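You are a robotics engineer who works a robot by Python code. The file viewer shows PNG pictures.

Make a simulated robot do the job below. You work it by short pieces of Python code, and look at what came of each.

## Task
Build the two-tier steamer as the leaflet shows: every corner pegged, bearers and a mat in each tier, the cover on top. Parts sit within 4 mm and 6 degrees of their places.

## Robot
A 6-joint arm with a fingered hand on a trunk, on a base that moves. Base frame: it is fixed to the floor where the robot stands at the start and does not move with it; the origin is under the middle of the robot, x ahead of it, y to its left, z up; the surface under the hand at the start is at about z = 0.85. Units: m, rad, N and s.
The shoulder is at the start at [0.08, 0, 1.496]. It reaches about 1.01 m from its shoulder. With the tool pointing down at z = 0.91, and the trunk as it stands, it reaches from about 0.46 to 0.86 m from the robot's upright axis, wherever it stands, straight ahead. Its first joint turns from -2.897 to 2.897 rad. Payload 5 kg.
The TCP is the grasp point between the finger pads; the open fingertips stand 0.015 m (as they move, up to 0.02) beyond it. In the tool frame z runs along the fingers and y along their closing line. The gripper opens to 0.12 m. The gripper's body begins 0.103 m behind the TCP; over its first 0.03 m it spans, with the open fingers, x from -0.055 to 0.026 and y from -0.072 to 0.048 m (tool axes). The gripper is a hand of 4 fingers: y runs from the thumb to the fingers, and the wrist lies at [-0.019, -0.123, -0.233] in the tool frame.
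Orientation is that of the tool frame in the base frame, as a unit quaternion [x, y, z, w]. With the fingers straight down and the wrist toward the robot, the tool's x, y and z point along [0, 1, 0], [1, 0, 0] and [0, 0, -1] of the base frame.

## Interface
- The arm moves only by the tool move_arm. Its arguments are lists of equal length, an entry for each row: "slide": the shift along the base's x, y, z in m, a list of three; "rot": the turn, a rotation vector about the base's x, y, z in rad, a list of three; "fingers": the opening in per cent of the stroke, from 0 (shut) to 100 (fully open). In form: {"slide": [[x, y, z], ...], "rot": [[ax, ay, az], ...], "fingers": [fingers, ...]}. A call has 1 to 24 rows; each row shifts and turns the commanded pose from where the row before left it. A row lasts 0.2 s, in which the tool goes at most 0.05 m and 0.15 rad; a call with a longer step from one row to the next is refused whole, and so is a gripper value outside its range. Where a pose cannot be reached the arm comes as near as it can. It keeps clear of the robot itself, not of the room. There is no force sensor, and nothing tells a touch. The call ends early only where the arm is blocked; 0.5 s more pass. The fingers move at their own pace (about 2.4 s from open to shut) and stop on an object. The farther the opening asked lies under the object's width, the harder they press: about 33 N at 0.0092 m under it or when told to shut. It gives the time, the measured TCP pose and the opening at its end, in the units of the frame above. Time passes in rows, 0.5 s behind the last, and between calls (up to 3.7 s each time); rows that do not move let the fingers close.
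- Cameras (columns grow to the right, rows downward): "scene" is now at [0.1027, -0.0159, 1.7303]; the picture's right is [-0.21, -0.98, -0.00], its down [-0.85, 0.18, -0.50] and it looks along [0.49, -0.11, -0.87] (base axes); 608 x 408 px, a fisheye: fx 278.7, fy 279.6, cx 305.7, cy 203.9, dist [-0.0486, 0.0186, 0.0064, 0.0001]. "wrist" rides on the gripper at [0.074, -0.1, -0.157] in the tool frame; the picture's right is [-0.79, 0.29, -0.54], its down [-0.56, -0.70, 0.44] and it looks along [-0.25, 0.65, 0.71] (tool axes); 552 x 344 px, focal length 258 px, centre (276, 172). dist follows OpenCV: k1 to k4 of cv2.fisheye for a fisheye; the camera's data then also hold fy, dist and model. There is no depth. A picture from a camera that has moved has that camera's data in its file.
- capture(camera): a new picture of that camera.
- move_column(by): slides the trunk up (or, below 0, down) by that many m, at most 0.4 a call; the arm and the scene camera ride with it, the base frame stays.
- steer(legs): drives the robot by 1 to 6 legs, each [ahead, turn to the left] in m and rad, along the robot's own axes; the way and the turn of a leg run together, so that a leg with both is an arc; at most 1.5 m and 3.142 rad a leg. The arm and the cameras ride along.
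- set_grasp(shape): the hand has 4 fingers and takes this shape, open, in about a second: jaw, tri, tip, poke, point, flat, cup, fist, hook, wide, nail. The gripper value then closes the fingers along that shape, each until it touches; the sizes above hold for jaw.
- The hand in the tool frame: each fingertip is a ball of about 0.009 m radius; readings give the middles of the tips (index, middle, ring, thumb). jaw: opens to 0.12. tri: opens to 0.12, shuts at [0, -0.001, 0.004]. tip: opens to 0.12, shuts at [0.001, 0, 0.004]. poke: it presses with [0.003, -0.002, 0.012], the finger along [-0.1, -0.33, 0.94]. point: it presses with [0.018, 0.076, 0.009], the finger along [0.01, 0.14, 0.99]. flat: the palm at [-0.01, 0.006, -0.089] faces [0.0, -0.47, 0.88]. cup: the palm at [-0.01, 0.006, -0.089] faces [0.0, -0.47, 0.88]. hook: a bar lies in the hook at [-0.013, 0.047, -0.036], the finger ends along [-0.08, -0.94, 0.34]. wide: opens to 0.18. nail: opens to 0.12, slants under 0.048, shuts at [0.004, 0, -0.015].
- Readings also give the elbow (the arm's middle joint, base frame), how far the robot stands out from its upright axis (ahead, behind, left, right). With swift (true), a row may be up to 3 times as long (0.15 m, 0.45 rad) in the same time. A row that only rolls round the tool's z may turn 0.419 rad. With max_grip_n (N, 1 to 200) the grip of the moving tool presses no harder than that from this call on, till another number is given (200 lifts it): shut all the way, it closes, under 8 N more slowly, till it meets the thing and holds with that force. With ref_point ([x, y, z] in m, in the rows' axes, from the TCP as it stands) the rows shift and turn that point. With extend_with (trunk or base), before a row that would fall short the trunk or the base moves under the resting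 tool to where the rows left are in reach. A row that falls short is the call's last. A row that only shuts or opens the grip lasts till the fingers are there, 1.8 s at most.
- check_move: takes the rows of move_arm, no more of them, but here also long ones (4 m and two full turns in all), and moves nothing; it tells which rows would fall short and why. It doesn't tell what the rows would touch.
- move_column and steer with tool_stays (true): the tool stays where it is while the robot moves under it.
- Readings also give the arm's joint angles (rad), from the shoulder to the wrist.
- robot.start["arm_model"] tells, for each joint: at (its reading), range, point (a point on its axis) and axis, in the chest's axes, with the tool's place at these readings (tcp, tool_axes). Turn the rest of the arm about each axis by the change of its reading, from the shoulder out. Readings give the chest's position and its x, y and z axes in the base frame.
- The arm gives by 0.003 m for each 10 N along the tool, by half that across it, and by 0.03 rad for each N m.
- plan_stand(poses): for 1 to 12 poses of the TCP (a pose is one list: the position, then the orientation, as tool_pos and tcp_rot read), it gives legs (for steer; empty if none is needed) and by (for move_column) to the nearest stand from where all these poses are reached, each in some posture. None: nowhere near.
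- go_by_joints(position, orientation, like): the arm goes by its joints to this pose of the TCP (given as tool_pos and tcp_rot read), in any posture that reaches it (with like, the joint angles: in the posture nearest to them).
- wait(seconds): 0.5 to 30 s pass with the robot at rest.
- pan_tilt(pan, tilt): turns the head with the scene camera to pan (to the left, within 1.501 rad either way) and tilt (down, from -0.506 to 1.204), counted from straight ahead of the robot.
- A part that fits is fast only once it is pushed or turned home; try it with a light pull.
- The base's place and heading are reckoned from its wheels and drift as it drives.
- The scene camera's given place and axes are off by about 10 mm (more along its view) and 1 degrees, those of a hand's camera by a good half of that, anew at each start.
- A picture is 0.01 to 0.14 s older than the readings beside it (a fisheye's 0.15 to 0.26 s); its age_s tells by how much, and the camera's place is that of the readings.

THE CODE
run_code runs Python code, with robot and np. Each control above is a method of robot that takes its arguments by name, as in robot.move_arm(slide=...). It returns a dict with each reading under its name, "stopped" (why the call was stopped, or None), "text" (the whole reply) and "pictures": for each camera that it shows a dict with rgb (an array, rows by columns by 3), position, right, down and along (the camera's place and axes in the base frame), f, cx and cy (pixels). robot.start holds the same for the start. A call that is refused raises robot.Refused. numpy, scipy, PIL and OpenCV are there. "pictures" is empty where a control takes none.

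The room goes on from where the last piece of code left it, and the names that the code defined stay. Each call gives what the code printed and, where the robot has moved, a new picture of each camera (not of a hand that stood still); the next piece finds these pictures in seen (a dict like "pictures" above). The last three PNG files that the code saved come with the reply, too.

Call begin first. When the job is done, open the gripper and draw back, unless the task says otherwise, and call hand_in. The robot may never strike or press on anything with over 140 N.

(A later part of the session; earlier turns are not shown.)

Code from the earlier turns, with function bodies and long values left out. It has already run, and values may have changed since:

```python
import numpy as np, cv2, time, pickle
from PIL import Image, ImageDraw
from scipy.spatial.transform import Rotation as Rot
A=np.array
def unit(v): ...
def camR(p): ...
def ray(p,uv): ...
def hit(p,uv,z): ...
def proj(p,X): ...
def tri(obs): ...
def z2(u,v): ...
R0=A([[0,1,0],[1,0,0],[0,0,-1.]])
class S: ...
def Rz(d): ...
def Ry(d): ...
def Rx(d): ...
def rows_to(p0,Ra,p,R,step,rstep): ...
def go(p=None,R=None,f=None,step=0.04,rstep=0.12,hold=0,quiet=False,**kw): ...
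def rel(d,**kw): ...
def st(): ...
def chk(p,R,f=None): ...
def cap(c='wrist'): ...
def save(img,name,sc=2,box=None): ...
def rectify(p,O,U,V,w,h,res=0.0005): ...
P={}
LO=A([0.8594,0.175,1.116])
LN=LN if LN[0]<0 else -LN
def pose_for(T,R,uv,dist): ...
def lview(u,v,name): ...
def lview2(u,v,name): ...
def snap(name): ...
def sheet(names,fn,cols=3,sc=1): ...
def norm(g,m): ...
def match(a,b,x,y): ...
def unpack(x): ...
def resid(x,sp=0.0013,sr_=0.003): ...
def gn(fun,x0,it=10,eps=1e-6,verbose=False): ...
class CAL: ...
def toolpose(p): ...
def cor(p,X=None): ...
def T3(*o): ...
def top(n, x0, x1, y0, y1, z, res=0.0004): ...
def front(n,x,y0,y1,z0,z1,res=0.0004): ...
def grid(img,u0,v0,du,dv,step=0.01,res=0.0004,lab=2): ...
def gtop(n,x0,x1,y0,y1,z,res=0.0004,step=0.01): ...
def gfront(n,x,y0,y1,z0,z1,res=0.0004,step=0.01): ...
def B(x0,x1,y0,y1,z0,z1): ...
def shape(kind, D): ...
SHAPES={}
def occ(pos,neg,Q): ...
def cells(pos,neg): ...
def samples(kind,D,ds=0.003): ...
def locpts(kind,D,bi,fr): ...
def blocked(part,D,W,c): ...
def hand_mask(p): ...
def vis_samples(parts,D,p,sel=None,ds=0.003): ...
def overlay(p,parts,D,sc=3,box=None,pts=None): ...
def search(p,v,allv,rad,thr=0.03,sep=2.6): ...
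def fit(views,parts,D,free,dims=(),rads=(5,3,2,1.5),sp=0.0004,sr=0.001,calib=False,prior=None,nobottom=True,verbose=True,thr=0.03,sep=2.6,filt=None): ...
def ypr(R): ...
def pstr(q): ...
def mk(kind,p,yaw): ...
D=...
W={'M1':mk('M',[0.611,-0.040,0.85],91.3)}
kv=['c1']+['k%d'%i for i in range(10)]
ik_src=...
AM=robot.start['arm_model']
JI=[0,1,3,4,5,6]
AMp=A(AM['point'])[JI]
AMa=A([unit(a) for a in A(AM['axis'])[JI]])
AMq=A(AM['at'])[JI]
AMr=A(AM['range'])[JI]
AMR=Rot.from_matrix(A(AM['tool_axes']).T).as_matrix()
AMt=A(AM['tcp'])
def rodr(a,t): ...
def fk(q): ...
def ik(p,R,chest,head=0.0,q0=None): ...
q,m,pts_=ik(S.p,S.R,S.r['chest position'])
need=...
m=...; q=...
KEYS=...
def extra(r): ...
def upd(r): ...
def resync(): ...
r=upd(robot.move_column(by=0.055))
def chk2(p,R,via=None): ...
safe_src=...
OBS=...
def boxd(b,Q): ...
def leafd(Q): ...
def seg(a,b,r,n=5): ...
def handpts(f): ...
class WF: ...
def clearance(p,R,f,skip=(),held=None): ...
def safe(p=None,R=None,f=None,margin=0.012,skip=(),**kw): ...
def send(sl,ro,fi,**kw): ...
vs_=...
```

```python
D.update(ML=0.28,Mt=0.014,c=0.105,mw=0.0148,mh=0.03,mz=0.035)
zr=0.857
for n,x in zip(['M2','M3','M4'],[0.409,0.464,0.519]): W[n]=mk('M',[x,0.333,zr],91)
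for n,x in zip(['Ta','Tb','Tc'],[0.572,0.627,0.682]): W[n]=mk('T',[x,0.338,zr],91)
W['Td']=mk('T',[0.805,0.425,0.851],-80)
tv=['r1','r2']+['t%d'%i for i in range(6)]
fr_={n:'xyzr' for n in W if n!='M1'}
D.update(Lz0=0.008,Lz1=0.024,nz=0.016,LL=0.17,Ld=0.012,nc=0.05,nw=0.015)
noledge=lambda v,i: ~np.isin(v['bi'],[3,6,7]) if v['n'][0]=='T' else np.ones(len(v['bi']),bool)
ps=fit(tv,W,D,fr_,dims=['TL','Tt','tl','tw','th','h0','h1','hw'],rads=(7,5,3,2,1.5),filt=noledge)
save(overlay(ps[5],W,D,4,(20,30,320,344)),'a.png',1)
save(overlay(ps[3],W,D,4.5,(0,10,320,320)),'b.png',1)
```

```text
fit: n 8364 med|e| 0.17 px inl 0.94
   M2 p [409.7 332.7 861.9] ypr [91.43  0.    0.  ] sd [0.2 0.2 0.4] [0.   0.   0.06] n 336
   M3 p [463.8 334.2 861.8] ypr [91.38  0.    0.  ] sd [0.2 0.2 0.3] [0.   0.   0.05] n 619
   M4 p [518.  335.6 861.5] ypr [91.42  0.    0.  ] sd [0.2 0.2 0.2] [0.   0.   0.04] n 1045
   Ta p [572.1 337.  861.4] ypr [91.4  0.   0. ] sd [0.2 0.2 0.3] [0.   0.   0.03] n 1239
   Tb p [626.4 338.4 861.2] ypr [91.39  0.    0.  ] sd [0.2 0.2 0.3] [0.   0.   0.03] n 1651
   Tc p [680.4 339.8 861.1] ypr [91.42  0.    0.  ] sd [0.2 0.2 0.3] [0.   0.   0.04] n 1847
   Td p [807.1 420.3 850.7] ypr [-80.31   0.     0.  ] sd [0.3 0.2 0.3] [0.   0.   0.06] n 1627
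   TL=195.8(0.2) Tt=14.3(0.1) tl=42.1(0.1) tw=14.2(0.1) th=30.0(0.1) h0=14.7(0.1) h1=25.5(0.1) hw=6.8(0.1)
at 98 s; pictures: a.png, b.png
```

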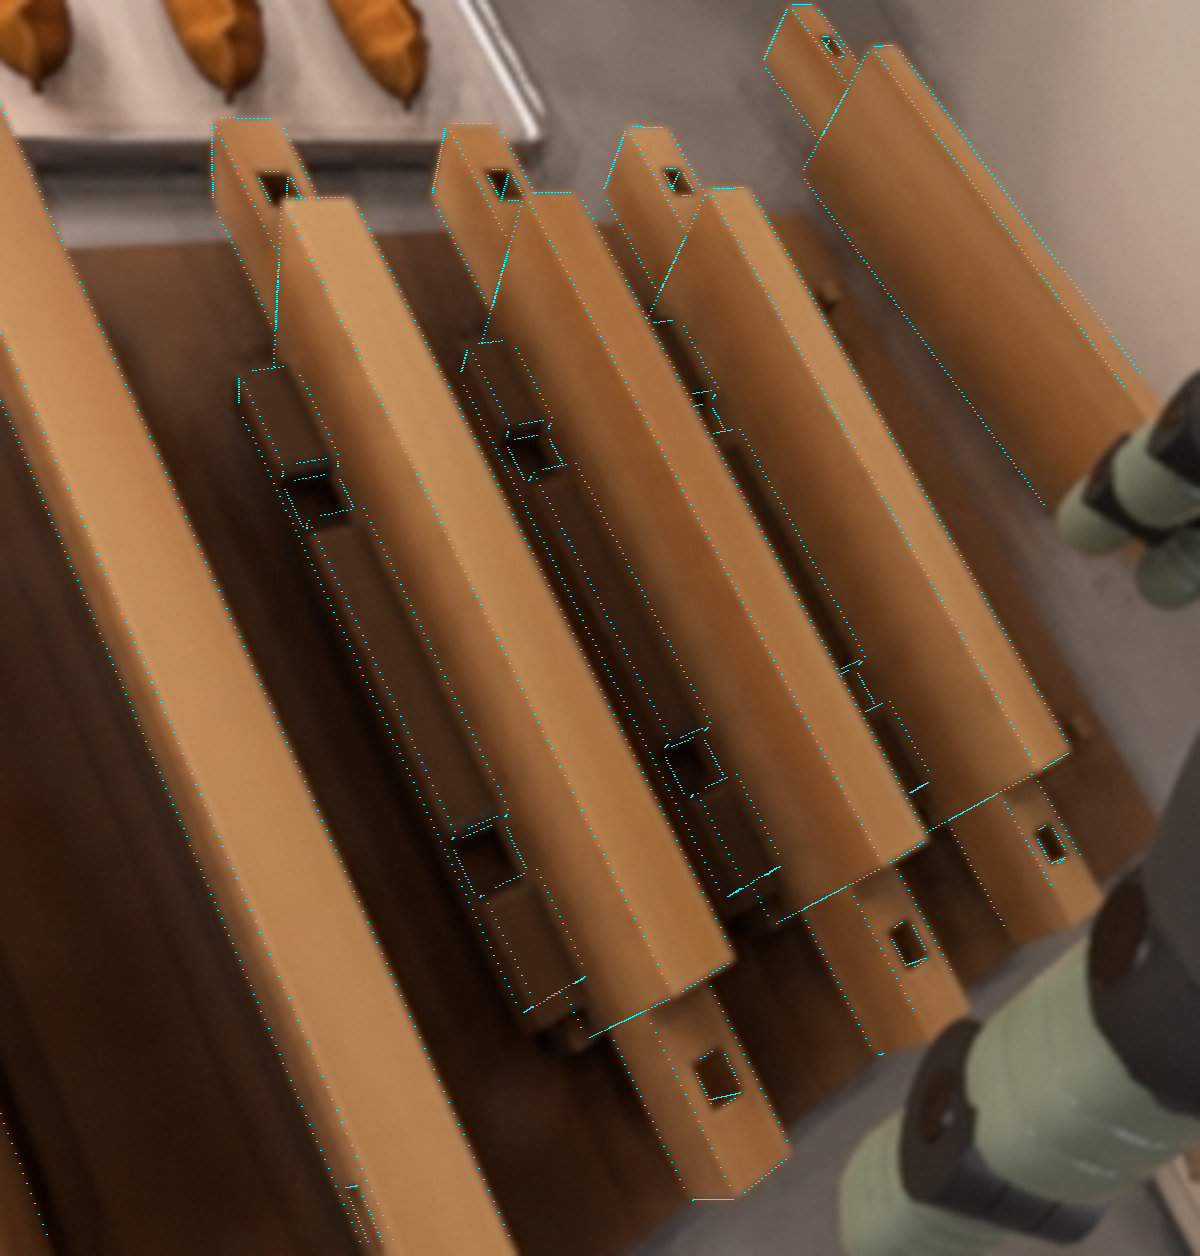

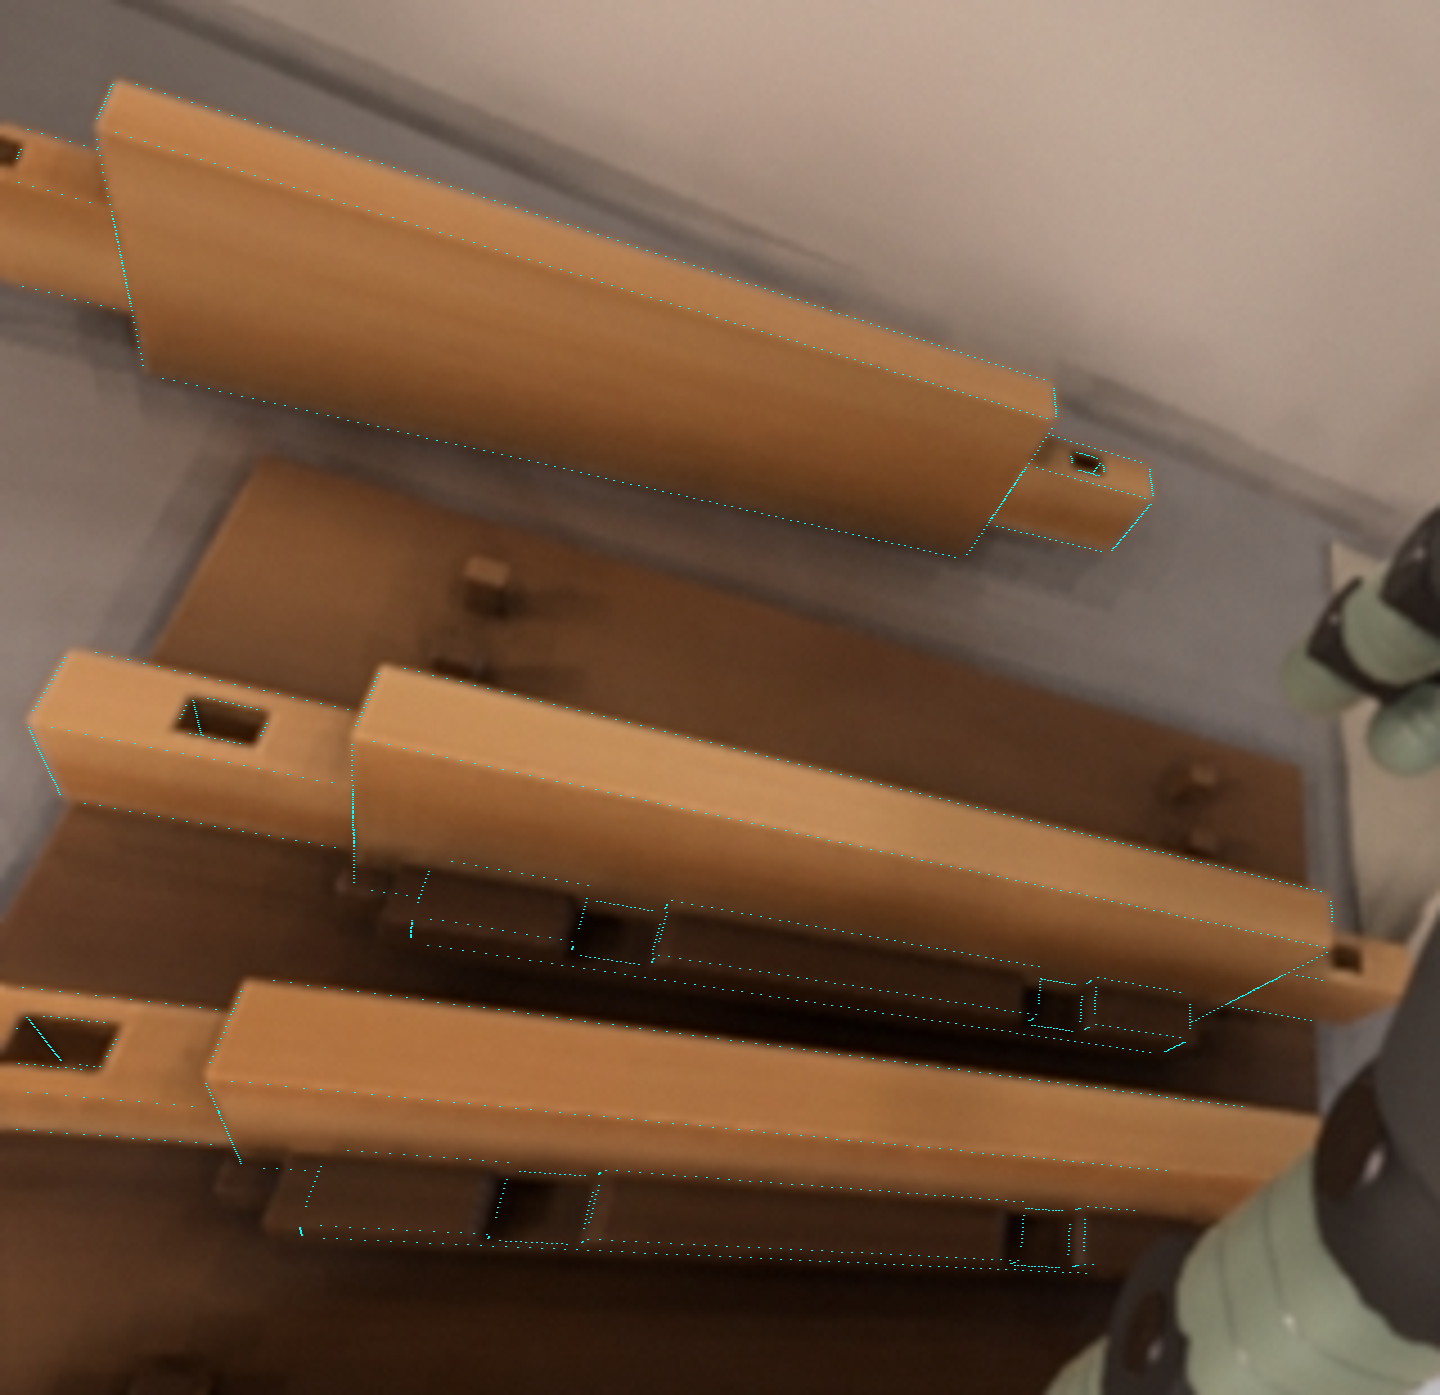

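```python
D.update(TL=0.196,Tt=0.014,tl=0.042,tw=0.014,th=0.03)
import copy
def lin(p,g):
    q=dict(cor(p)); q['lg']=cv2.GaussianBlur((255*(q['rgb']/255.)**g).astype(np.float32),(0,0),0.5); return q
for g in(1.0,2.2):
    D2=dict(D); W2=copy.deepcopy(W)
    fit([lin(n,g) for n in tv+kv],W2,D2,{n:'xyzr' for n in W},dims=['ML','Mt','c','mw','mh','mz','TL','Tt','tl','tw','th','h0','h1','hw'],rads=(2,1.5,1.5),filt=noledge,thr=0.02)
D2=dict(D); D2.update(Lz0=0.004,Lz1=0.022,nz=0.012,LL=0.176,Ld=0.012,nc=0.05,nw=0.015)
ps=fit([lin(n,0.6) for n in tv],W,D2,{n:'xyzr' for n in ['Ta','Tb','Tc']},dims=['Lz0','Lz1','nz','LL','Ld','nc','nw'],rads=(3,2,1.5,1.5),thr=0.008,sep=2.0)
def bright(p,g=0.55):
    q=dict(p); q['rgb']=(255*(p['rgb']/255.)**g).astype(np.uint8); return q
save(overlay(bright(ps[5]),W,D2,5,(60,100,260,330)),'a.png',1)
save(bright(ps[2]),'b.png',5,(0,100,220,260))
```

```text
fit: n 13057 med|e| 0.18 px inl 0.92
   M1 p [609.8 -42.  851.6] ypr [91.42  0.    0.  ] sd [0.2 0.2 0.3] [0.   0.   0.04] n 3173
   M2 p [410.  332.6 861.9] ypr [91.46  0.    0.  ] sd [0.2 0.2 0.5] [0.   0.   0.06] n 347
   M3 p [464.  334.3 862. ] ypr [91.4  0.   0. ] sd [0.2 0.2 0.3] [0.   0.   0.05] n 619
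   M4 p [518.2 335.7 861.5] ypr [91.44  0.    0.  ] sd [0.1 0.2 0.2] [0.   0.   0.04] n 1134
   Ta p [572.3 337.2 861.7] ypr [91.42  0.    0.  ] sd [0.1 0.2 0.2] [0.   0.   0.03] n 1507
   Tb p [626.4 338.6 861.5] ypr [91.42  0.    0.  ] sd [0.2 0.2 0.2] [0.   0.   0.03] n 1954
   Tc p [680.4 339.9 861.5] ypr [91.43  0.    0.  ] sd [0.2 0.2 0.2] [0.   0.   0.03] n 2373
   Td p [806.7 420.4 851.2] ypr [-80.33   0.     0.  ] sd [0.3 0.2 0.3] [0.   0.   0.05] n 1950
   ML=279.6(0.2) Mt=14.1(0.1) c=104.9(0.1) mw=14.8(0.1) mh=29.6(0.2) mz=35.9(0.2) TL=195.6(0.2) Tt=14.3(0.1) tl=42.0(0.1) tw=14.1(0.1) th=30.0(0.1) h0=14.7(0.1) h1=25.4(0.1) hw=6.7(0.1)
fit: n 12469 med|e| 0.16 px inl 0.93
   M1 p [609.7 -42.  851.3] ypr [91.42  0.    0.  ] sd [0.2 0.2 0.3] [0.   0.   0.03] n 2868
   M2 p [410.  332.8 861.7] ypr [91.44  0.    0.  ] sd [0.2 0.2 0.5] [0.   0.   0.06] n 332
   M3 p [464.  334.4 861.8] ypr [91.38  0.    0.  ] sd [0.2 0.2 0.3] [0.   0.   0.05] n 562
   M4 p [518.1 335.8 861.5] ypr [91.41  0.    0.  ] sd [0.1 0.2 0.2] [0.   0.   0.04] n 994
   Ta p [572.2 337.3 861.6] ypr [91.43  0.    0.  ] sd [0.1 0.2 0.2] [0.   0.   0.03] n 1493
   Tb p [626.3 338.7 861.6] ypr [91.4  0.   0. ] sd [0.2 0.2 0.2] [0.   0.   0.03] n 1892
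   Tc p [680.3 340.  861.4] ypr [91.44  0.    0.  ] sd [0.2 0.2 0.2] [0.   0.   0.03] n 2345
   Td p [806.7 420.5 851.2] ypr [-80.33   0.     0.  ] sd [0.3 0.2 0.3] [0.   0.   0.05] n 1983
   ML=279.6(0.2) Mt=13.8(0.1) c=105.0(0.1) mw=15.2(0.1) mh=30.1(0.2) mz=36.3(0.1) TL=195.3(0.2) Tt=13.9(0.1) tl=42.1(0.1) tw=13.8(0.1) th=29.8(0.1) h0=14.6(0.1) h1=26.0(0.1) hw=7.4(0.1)
fit: n 6909 med|e| 0.24 px inl 0.89
   Ta p [572.2 336.9 861.4] ypr [91.41  0.    0.  ] sd [0.2 0.2 0.2] [0.   0.   0.03] n 1855
   Tb p [626.3 338.3 861.4] ypr [91.42  0.    0.  ] sd [0.2 0.2 0.2] [0.   0.   0.03] n 2407
   Tc p [680.5 339.6 861.2] ypr [91.41  0.    0.  ] sd [0.2 0.2 0.2] [0.   0.   0.04] n 2647
   Lz0=1.5(0.5) Lz1=18.1(0.2) nz=8.5(0.2) LL=180.5(0.2) Ld=12.3(0.1) nc=49.9(0.1) nw=16.6(0.1)
at 98 s; pictures: a.png, b.png
```

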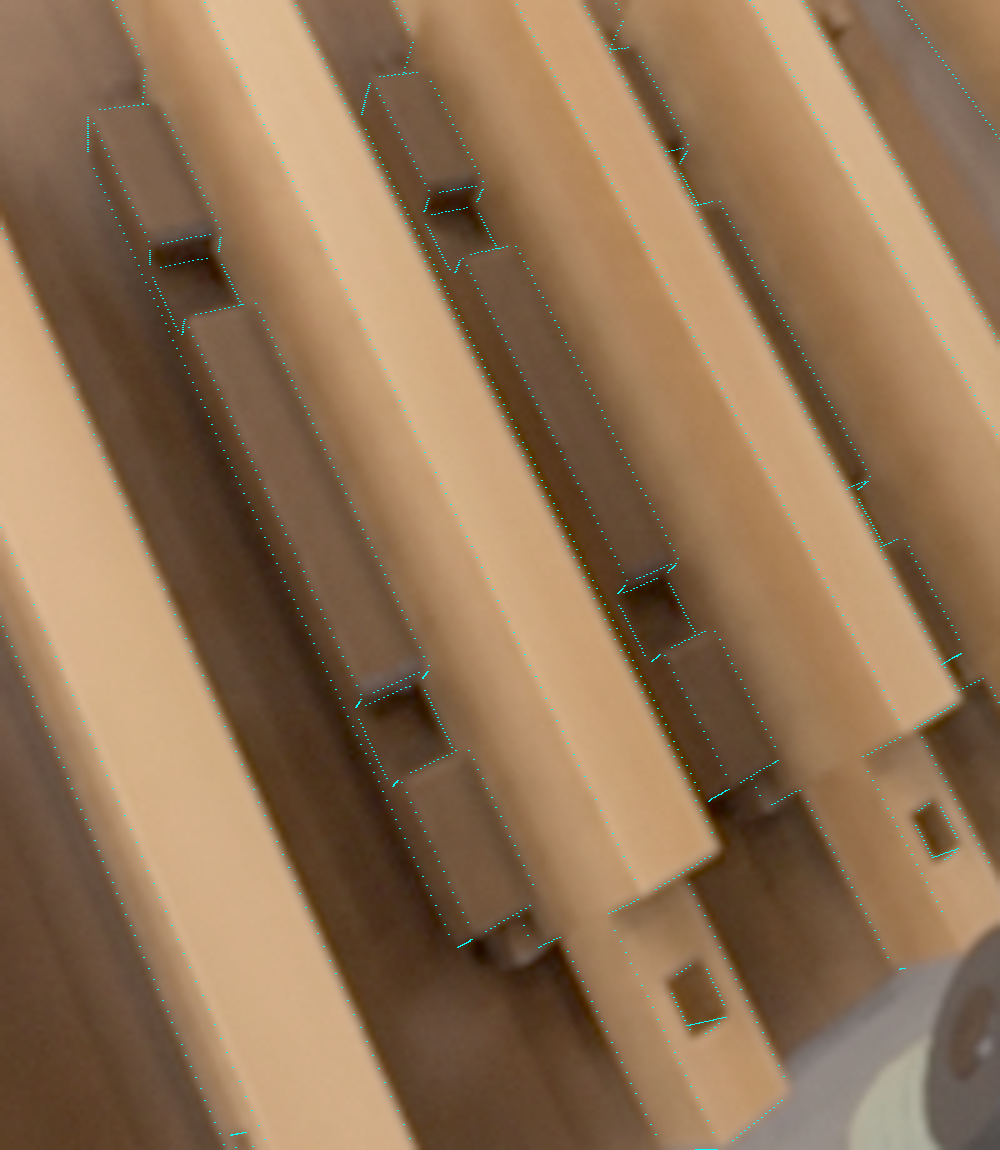

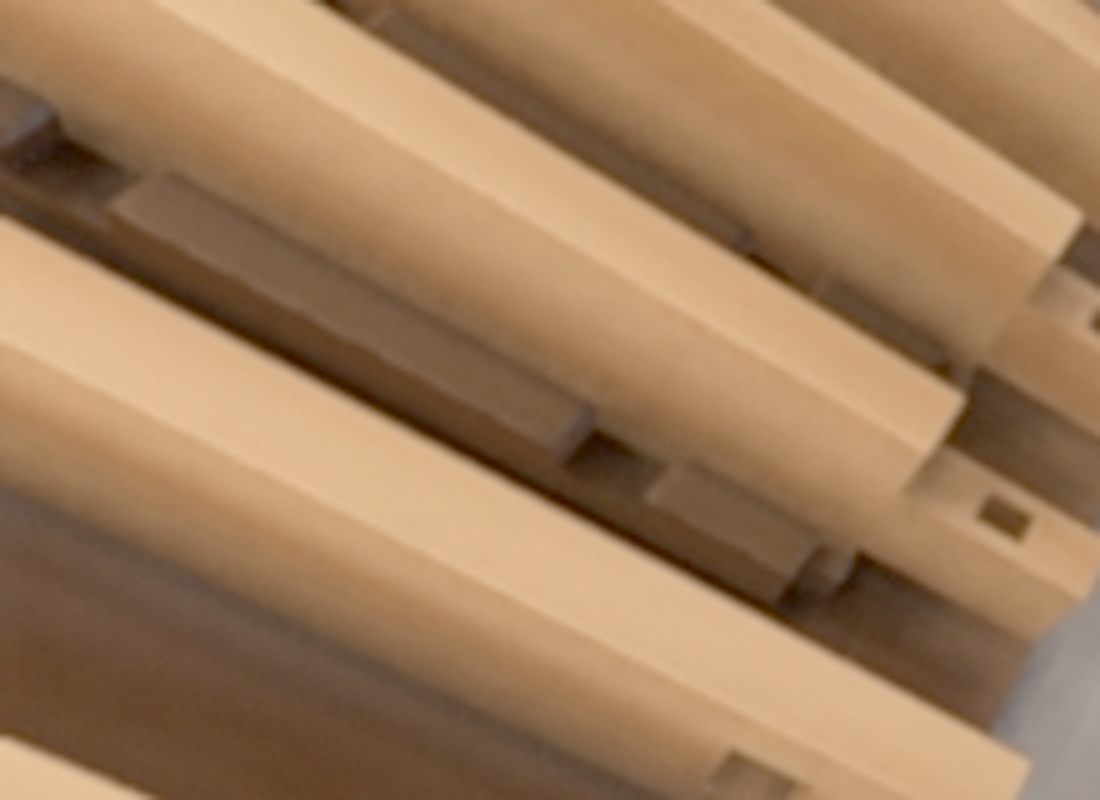

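```python
for k in ['Lz1','nz','LL','Ld','nc','nw']: D[k]=D2[k]
D.update(Lz0=0.0,Lz1=0.018,nz=0.008,LL=0.18,Ld=0.012,nc=0.05,nw=0.0166,mw=0.0152,mh=0.0312,h0=0.0146,h1=0.0258,hw=0.0072)
safe([0.48,0.05,1.06],R0,quiet=True)
safe([0.45,-0.25,1.05],Rz(-60)@R0,quiet=True)
vs_=[([0.40,-0.30,1.0],Rz(-75)@R0),([0.33,-0.33,0.99],Rz(-80)@R0),([0.30,-0.43,0.98],Rz(-45)@R0),([0.30,-0.46,0.98],Rz(-10)@R0),([0.42,-0.44,1.0],Rz(-20)@R0),([0.50,-0.28,1.0],Rz(-70)@R0)]
for i,(p,R) in enumerate(vs_):
    try: safe(p,R,hold=2)
    except RuntimeError as e: print(e)
    snap('u%d'%i)
sheet(['u%d'%i for i in range(6)],'a.png',2,1.5)
```

```text
t 103.5 p [ 0.4025 -0.2982  1.0003] err mm [2.5 1.8 0.3] rot err deg [-0.03  0.23 -0.07] w 0.1185
t 104.5 p [ 0.3291 -0.3277  0.9898] err mm [-0.9  2.3 -0.2] rot err deg [0.34 0.03 0.1 ] w 0.1185
t 106.4 p [ 0.3001 -0.43    0.9805] err mm [0.1 0.  0.5] rot err deg [ 0.04 -0.11 -0.33] w 0.1185
t 108.1 p [ 0.3003 -0.4596  0.9806] err mm [0.3 0.4 0.6] rot err deg [-0.   -0.   -0.39] w 0.1185
t 109.6 p [ 0.4189 -0.4407  0.9976] err mm [-1.1 -0.7 -2.4] rot err deg [-0.04  0.25  0.05] w 0.1185
t 111.8 p [ 0.4996 -0.2788  0.9989] err mm [-0.4  1.2 -1.1] rot err deg [ 0.25 -0.07 -0.3 ] w 0.1185
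at 112 s; pictures: scene, wrist, a.png
```

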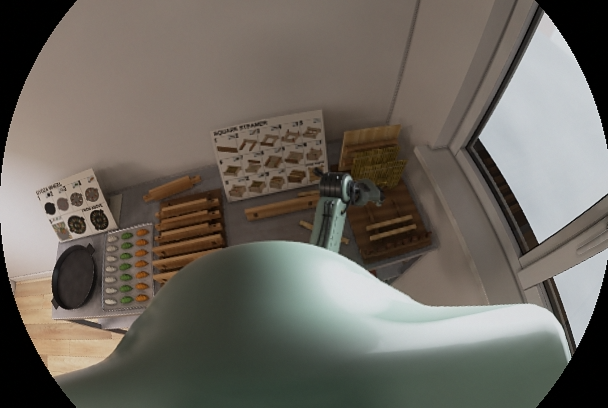

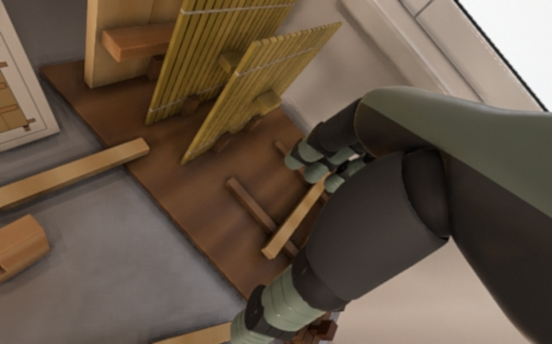

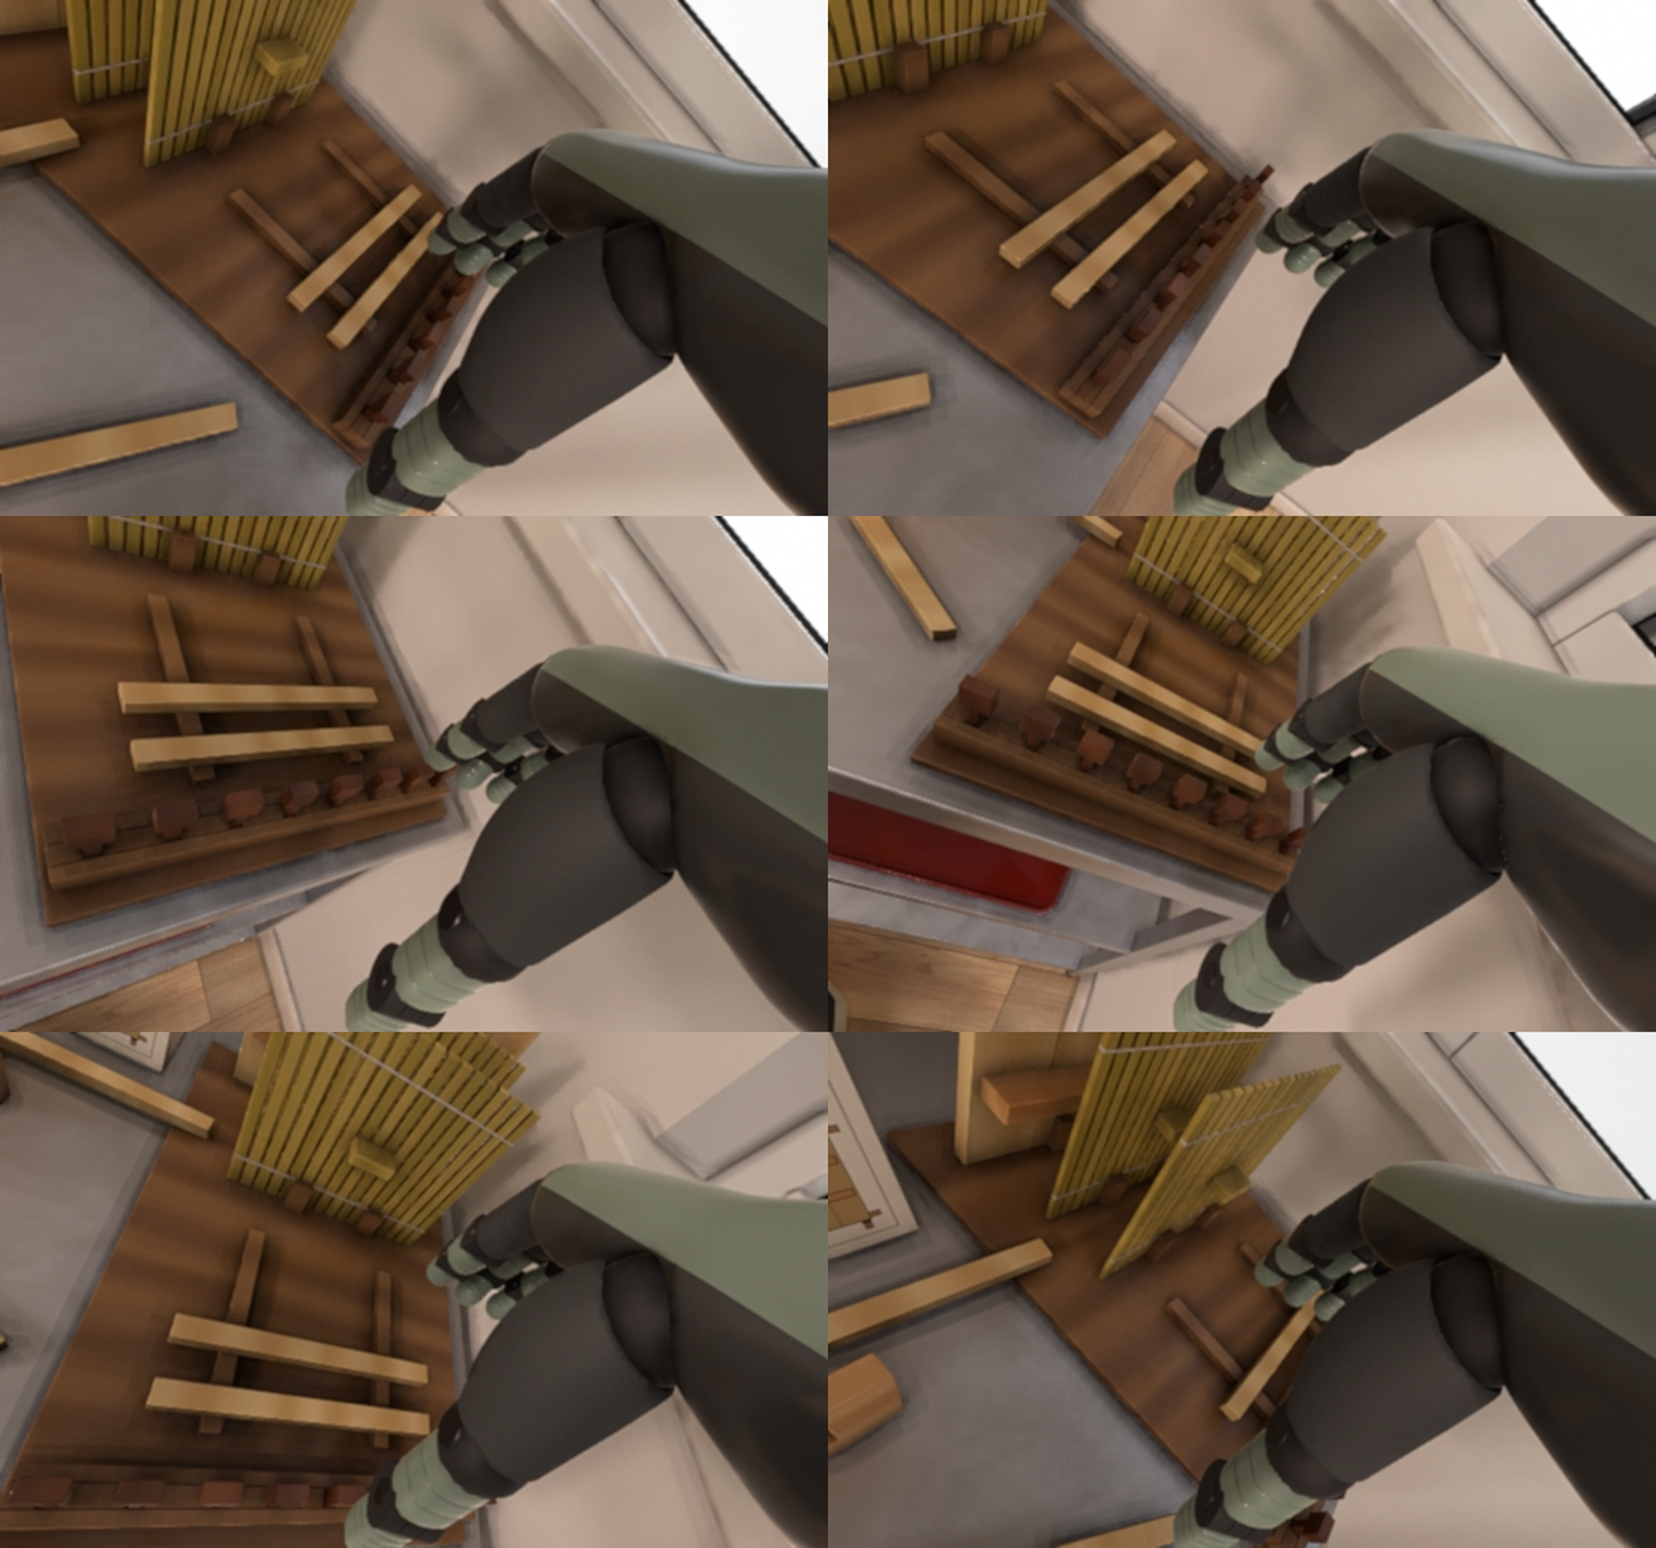

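```python
a=bright(P['u2'])['rgb'][150:270,20:320]; b=bright(P['u3'])['rgb'][95:215,40:340]; c=bright(P['u1'])['rgb'][170:290,100:400]
save(np.vstack([a,b,c]),'a.png',4.5)
print(T3(('u2',(60,825/1.5-344)),('u3',((980-828)/1.5,688/1.5-344)),('u1',((1112-828)/1.5,358/1.5))))
print(T3(('u2',(243/1.5,798/1.5-344)),('u3',((1097-828)/1.5,738/1.5-344)),('u4',(222/1.5,1490/1.5-688))))
save(np.hstack([gtop(n,0.33,0.72,-0.58,-0.08,0.875,0.0006) for n in ['u0','u4']]),'b.png',1)
```

```text
(array([ 0.3688, -0.3067,  0.9113]), [[-0.2, -1.3], [0.9, 0.4], [0.3, 1.3]])
(array([ 0.3689, -0.3745,  0.9162]), [[0.5, -0.2], [-0.4, 0.1], [-0.2, -0.2]])
at 112 s; pictures: a.png, b.png
```

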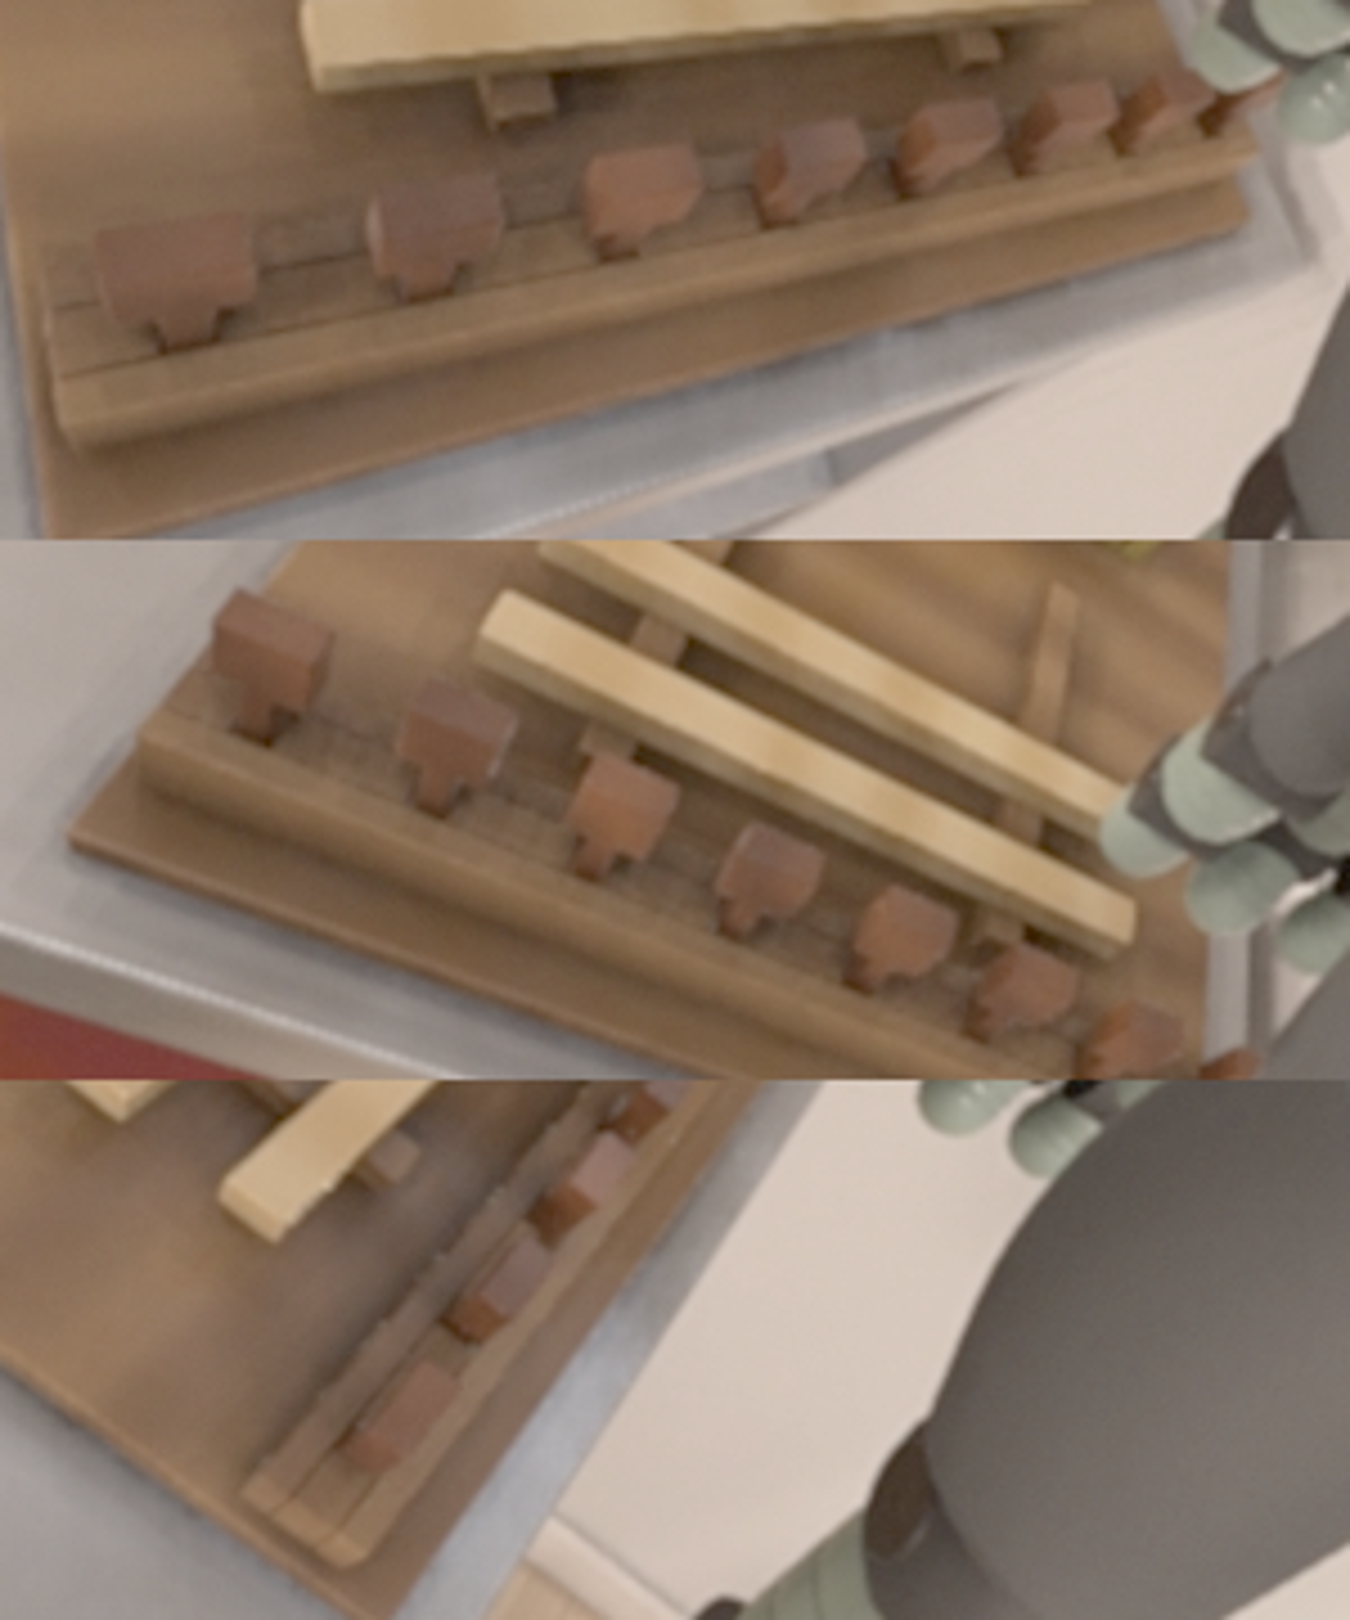

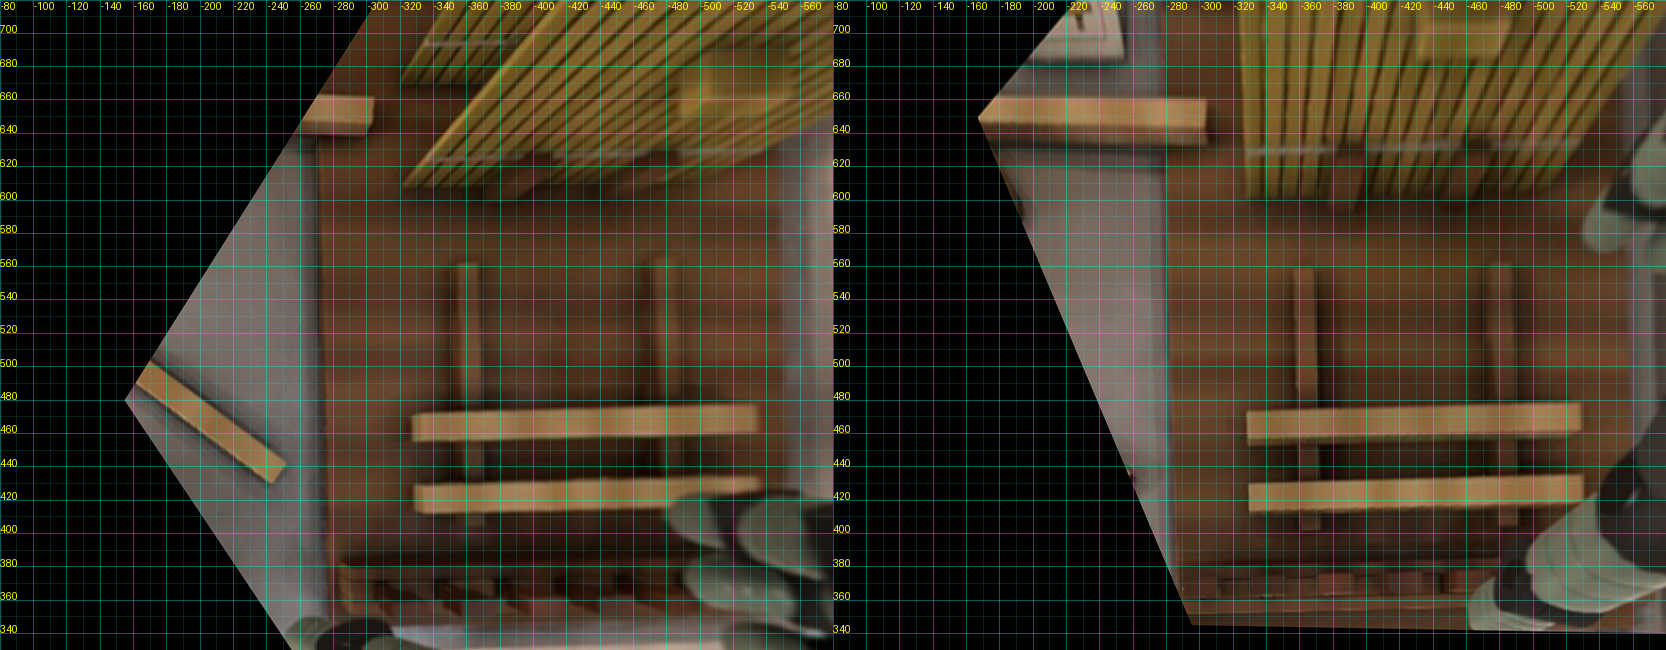

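```python
D.update(BL=0.194,Bw=0.015,Bh=0.01,Pw=0.018,Pt=0.010,Ph=0.017,PL=0.055,Sw=0.006,St=0.01)
def peg_shape(D): return [B(-D['Pw']/2,D['Pw']/2,-D['Pt']/2,D['Pt']/2,D['PL']-D['Ph'],D['PL']),B(-D['Sw']/2,D['Sw']/2,-D['Pt']/2,D['Pt']/2,0,D['PL']-D['Ph'])],[]
SHAPES['P']=peg_shape
SHAPES['strip']=lambda D:([B(-0.132,0.132,-0.014,0.014,0,D['sH'])],[])
D['sH']=0.022
W['B3']=mk('B',[0.422,-0.423,0.871],91.4); W['B4']=mk('B',[0.465,-0.422,0.871],91.4)
a=hit(cor('u0'),(236/1.5,412/1.5),0.861); b=hit(cor('c1'),(350/2,397/2),0.861); print(a,b,np.linalg.norm(a-b))
W['B1']=mk('B',[*((a+b)/2)[:2],0.851],np.degrees(np.arctan2(*(b-a)[[1,0]])))
a=hit(cor('u5'),(147,143),0.873); b=hit(cor('k0'),(219,205),0.861); print(a,b,np.linalg.norm(a-b))
W['B2']=mk('B',[*((a+b)/2)[:2],0.857],np.degrees(np.arctan2(*(b-a)[[1,0]]))); W['B2']['R']=W['B2']['R']@Ry(3.4)
uv_=['u%d'%i for i in range(6)]+['q1','q2','l6','c1','k0','k2','k3','k9']
ps=fit(uv_,W,D,{'B1':'xyzr','B2':[0,1,2,3,5],'B3':'xyzr','B4':'xyzr'},dims=['BL','Bw','Bh'],rads=(6,4,2,1.5),nobottom=False,sep=2.0)
for i in range(8): W['P%d'%i]=mk('P',[0.3675+0.0008*i,-0.310-0.032*i,0.861],91.4)
W['strip']=mk('strip',[0.3703,-0.422,0.861],91.4)
ps=fit([lin(n,0.7) for n in ['u0','u1','u2','u3','u4']],W,D,{**{'P%d'%i:[0,1,2] for i in range(8)},'strip':[0,1]},dims=['Pw','Pt','Ph','Sw','sH'],rads=(3,2,1.5,1.5),thr=0.012,sep=2.0)
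save(np.vstack([overlay(bright(ps[2]),W,D,4.5,(20,150,320,270)),overlay(bright(ps[3]),W,D,4.5,(40,95,340,215))]),'a.png',1)
```

```text
[ 0.4362 -0.2517  0.861 ] [ 0.5495 -0.0964  0.861 ] 0.1921198249535116
[ 0.6511 -0.3049  0.873 ] [ 0.6711 -0.1156  0.861 ] 0.19076290427941067
fit: n 4120 med|e| 0.14 px inl 0.96
   B1 p [ 492.2 -172.8  852.1] ypr [53.28  0.    0.  ] sd [0.2 0.2 0.5] [0.   0.   0.08] n 796
   B2 p [ 660.7 -208.2  858.4] ypr [85.22  3.25  0.01] sd [0.4 0.2 0.6] [0.29 0.   0.17] n 997
   B3 p [ 422.6 -426.4  873.2] ypr [91.47  0.    0.  ] sd [0.2 0.3 0.4] [0.   0.   0.06] n 1051
   B4 p [ 464.5 -425.3  873.1] ypr [91.53  0.    0.  ] sd [0.2 0.3 0.4] [0.   0.   0.07] n 1276
   BL=193.8(0.2) Bw=16.2(0.1) Bh=10.9(0.2)
fit: n 1859 med|e| 0.40 px inl 0.64
   P0 p [ 367.  -310.6  859.9] ypr [91.4  0.   0. ] sd [0.3 0.3 0.6] [0. 0. 0.] n 151
   P1 p [ 367.7 -340.7  860.1] ypr [91.4  0.   0. ] sd [0.2 0.3 0.6] [0. 0. 0.] n 197
   P2 p [ 368.8 -375.6  860.5] ypr [91.4  0.   0. ] sd [0.3 0.3 0.5] [0. 0. 0.] n 247
   P3 p [ 369.6 -407.5  860.8] ypr [91.4  0.   0. ] sd [0.3 0.4 0.6] [0. 0. 0.] n 147
   P4 p [ 370.4 -437.2  860.8] ypr [91.4  0.   0. ] sd [0.3 0.5 0.7] [0. 0. 0.] n 136
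   P5 p [ 371.4 -468.3  861.2] ypr [91.4  0.   0. ] sd [0.4 0.6 0.8] [0. 0. 0.] n 105
   P6 p [ 372.  -498.6  861.2] ypr [91.4  0.   0. ] sd [0.4 0.7 0.8] [0. 0. 0.] n 112
   P7 p [ 372.4 -534.4  859.5] ypr [91.4  0.   0. ] sd [0.4 0.9 0.9] [0. 0. 0.] n 72
   strip p [ 369.5 -420.6  861. ] ypr [91.4  0.   0. ] sd [0.3 0.3 0. ] [0. 0. 0.] n 692
   Pw=18.2(0.1) Pt=9.3(0.1) Ph=19.1(0.3) Sw=6.0(0.3) sH=19.8(0.7)
at 112 s; pictures: a.png
```

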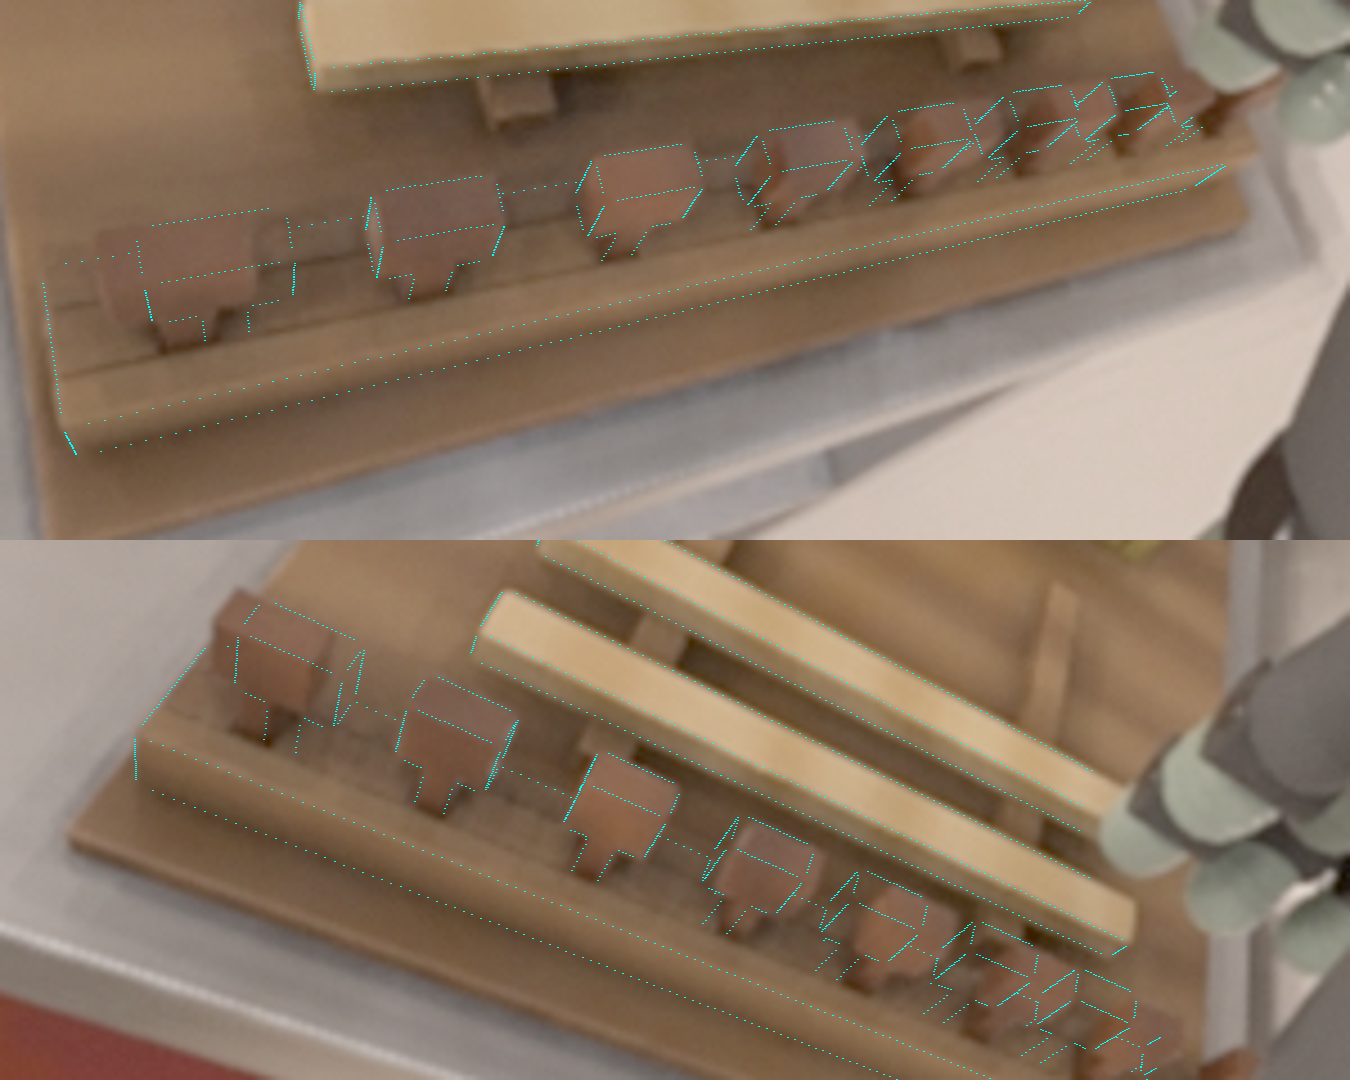

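```python
safe([0.50,-0.1,1.06],Rz(-60)@R0,quiet=True)
ims=[];ims2=[]; FT={}
for shp in['jaw','tri','tip','nail']:
    upd(robot.set_grasp(shape=shp)); S.f=100
    for f in(30,12):
        go(f=f,hold=2,quiet=True); print(shp,f,S.w,S.ft.tolist()); FT[shp,f]=S.ft.copy()
        p=snap('h_%s%d'%(shp,f)); im=Image.fromarray(p['rgb']).crop((200,90,440,330)).resize((480,480),Image.BICUBIC); d=ImageDraw.Draw(im)
        q=cor(p)
        for t in S.ft:
            X=q['tp']+q['tR']@t; u=(proj(q,X)+0.5-A([200,90]))*2; r=0.009*258/((X-q['position'])@q['along'])*2
            d.ellipse((u[0]-r,u[1]-r,u[0]+r,u[1]+r),outline=(255,0,0))
        ims.append(np.asarray(im))
    ims2.append(cv2.resize(cap('scene')['rgb'][140:250,270:380],(440,440),interpolation=cv2.INTER_CUBIC))
sheet(ims[0::2]+ims[1::2],'a.png',4,0.9)
upd(robot.set_grasp(shape='jaw')); S.f=100
```

```text
jaw 30 0.0365 [[0.0071, 0.0268, 0.004], [-0.0138, 0.0271, 0.0054], [-0.0359, 0.027, 0.0001], [0.0, -0.0285, 0.0041]]
jaw 12 0.0161 [[0.0081, 0.0169, 0.0051], [-0.0141, 0.0156, 0.0039], [-0.036, 0.0173, 0.0], [-0.0001, -0.015, 0.0026]]
tri 30 0.0369 [[0.0111, 0.0278, 0.0055], [-0.0123, 0.0273, 0.0052], [-0.0322, -0.0075, -0.0661], [0.0003, -0.028, 0.0026]]
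tri 12 0.014 [[0.0112, 0.0162, 0.0053], [-0.0117, 0.0161, 0.0048], [-0.0322, -0.0075, -0.0661], [-0.0004, -0.0164, 0.0029]]
tip 30 0.0355 [[0.0007, 0.0275, 0.0051], [-0.0117, -0.0041, -0.0541], [-0.0325, -0.0081, -0.0646], [-0.0004, -0.0279, 0.0025]]
tip 12 0.0144 [[0.0014, 0.0142, 0.0046], [-0.0119, -0.0036, -0.0561], [-0.033, -0.009, -0.0653], [0.0005, -0.0164, 0.0033]]
nail 30 0.0361 [[0.0034, 0.0272, -0.0154], [-0.0113, -0.0038, -0.0548], [-0.0324, -0.0079, -0.0648], [0.0021, -0.028, -0.0158]]
nail 12 0.0138 [[0.004, 0.0163, -0.0155], [-0.0112, -0.0049, -0.0557], [-0.0324, -0.0079, -0.0648], [0.0036, -0.0185, -0.0154]]
at 134 s; pictures: scene, wrist, a.png
```

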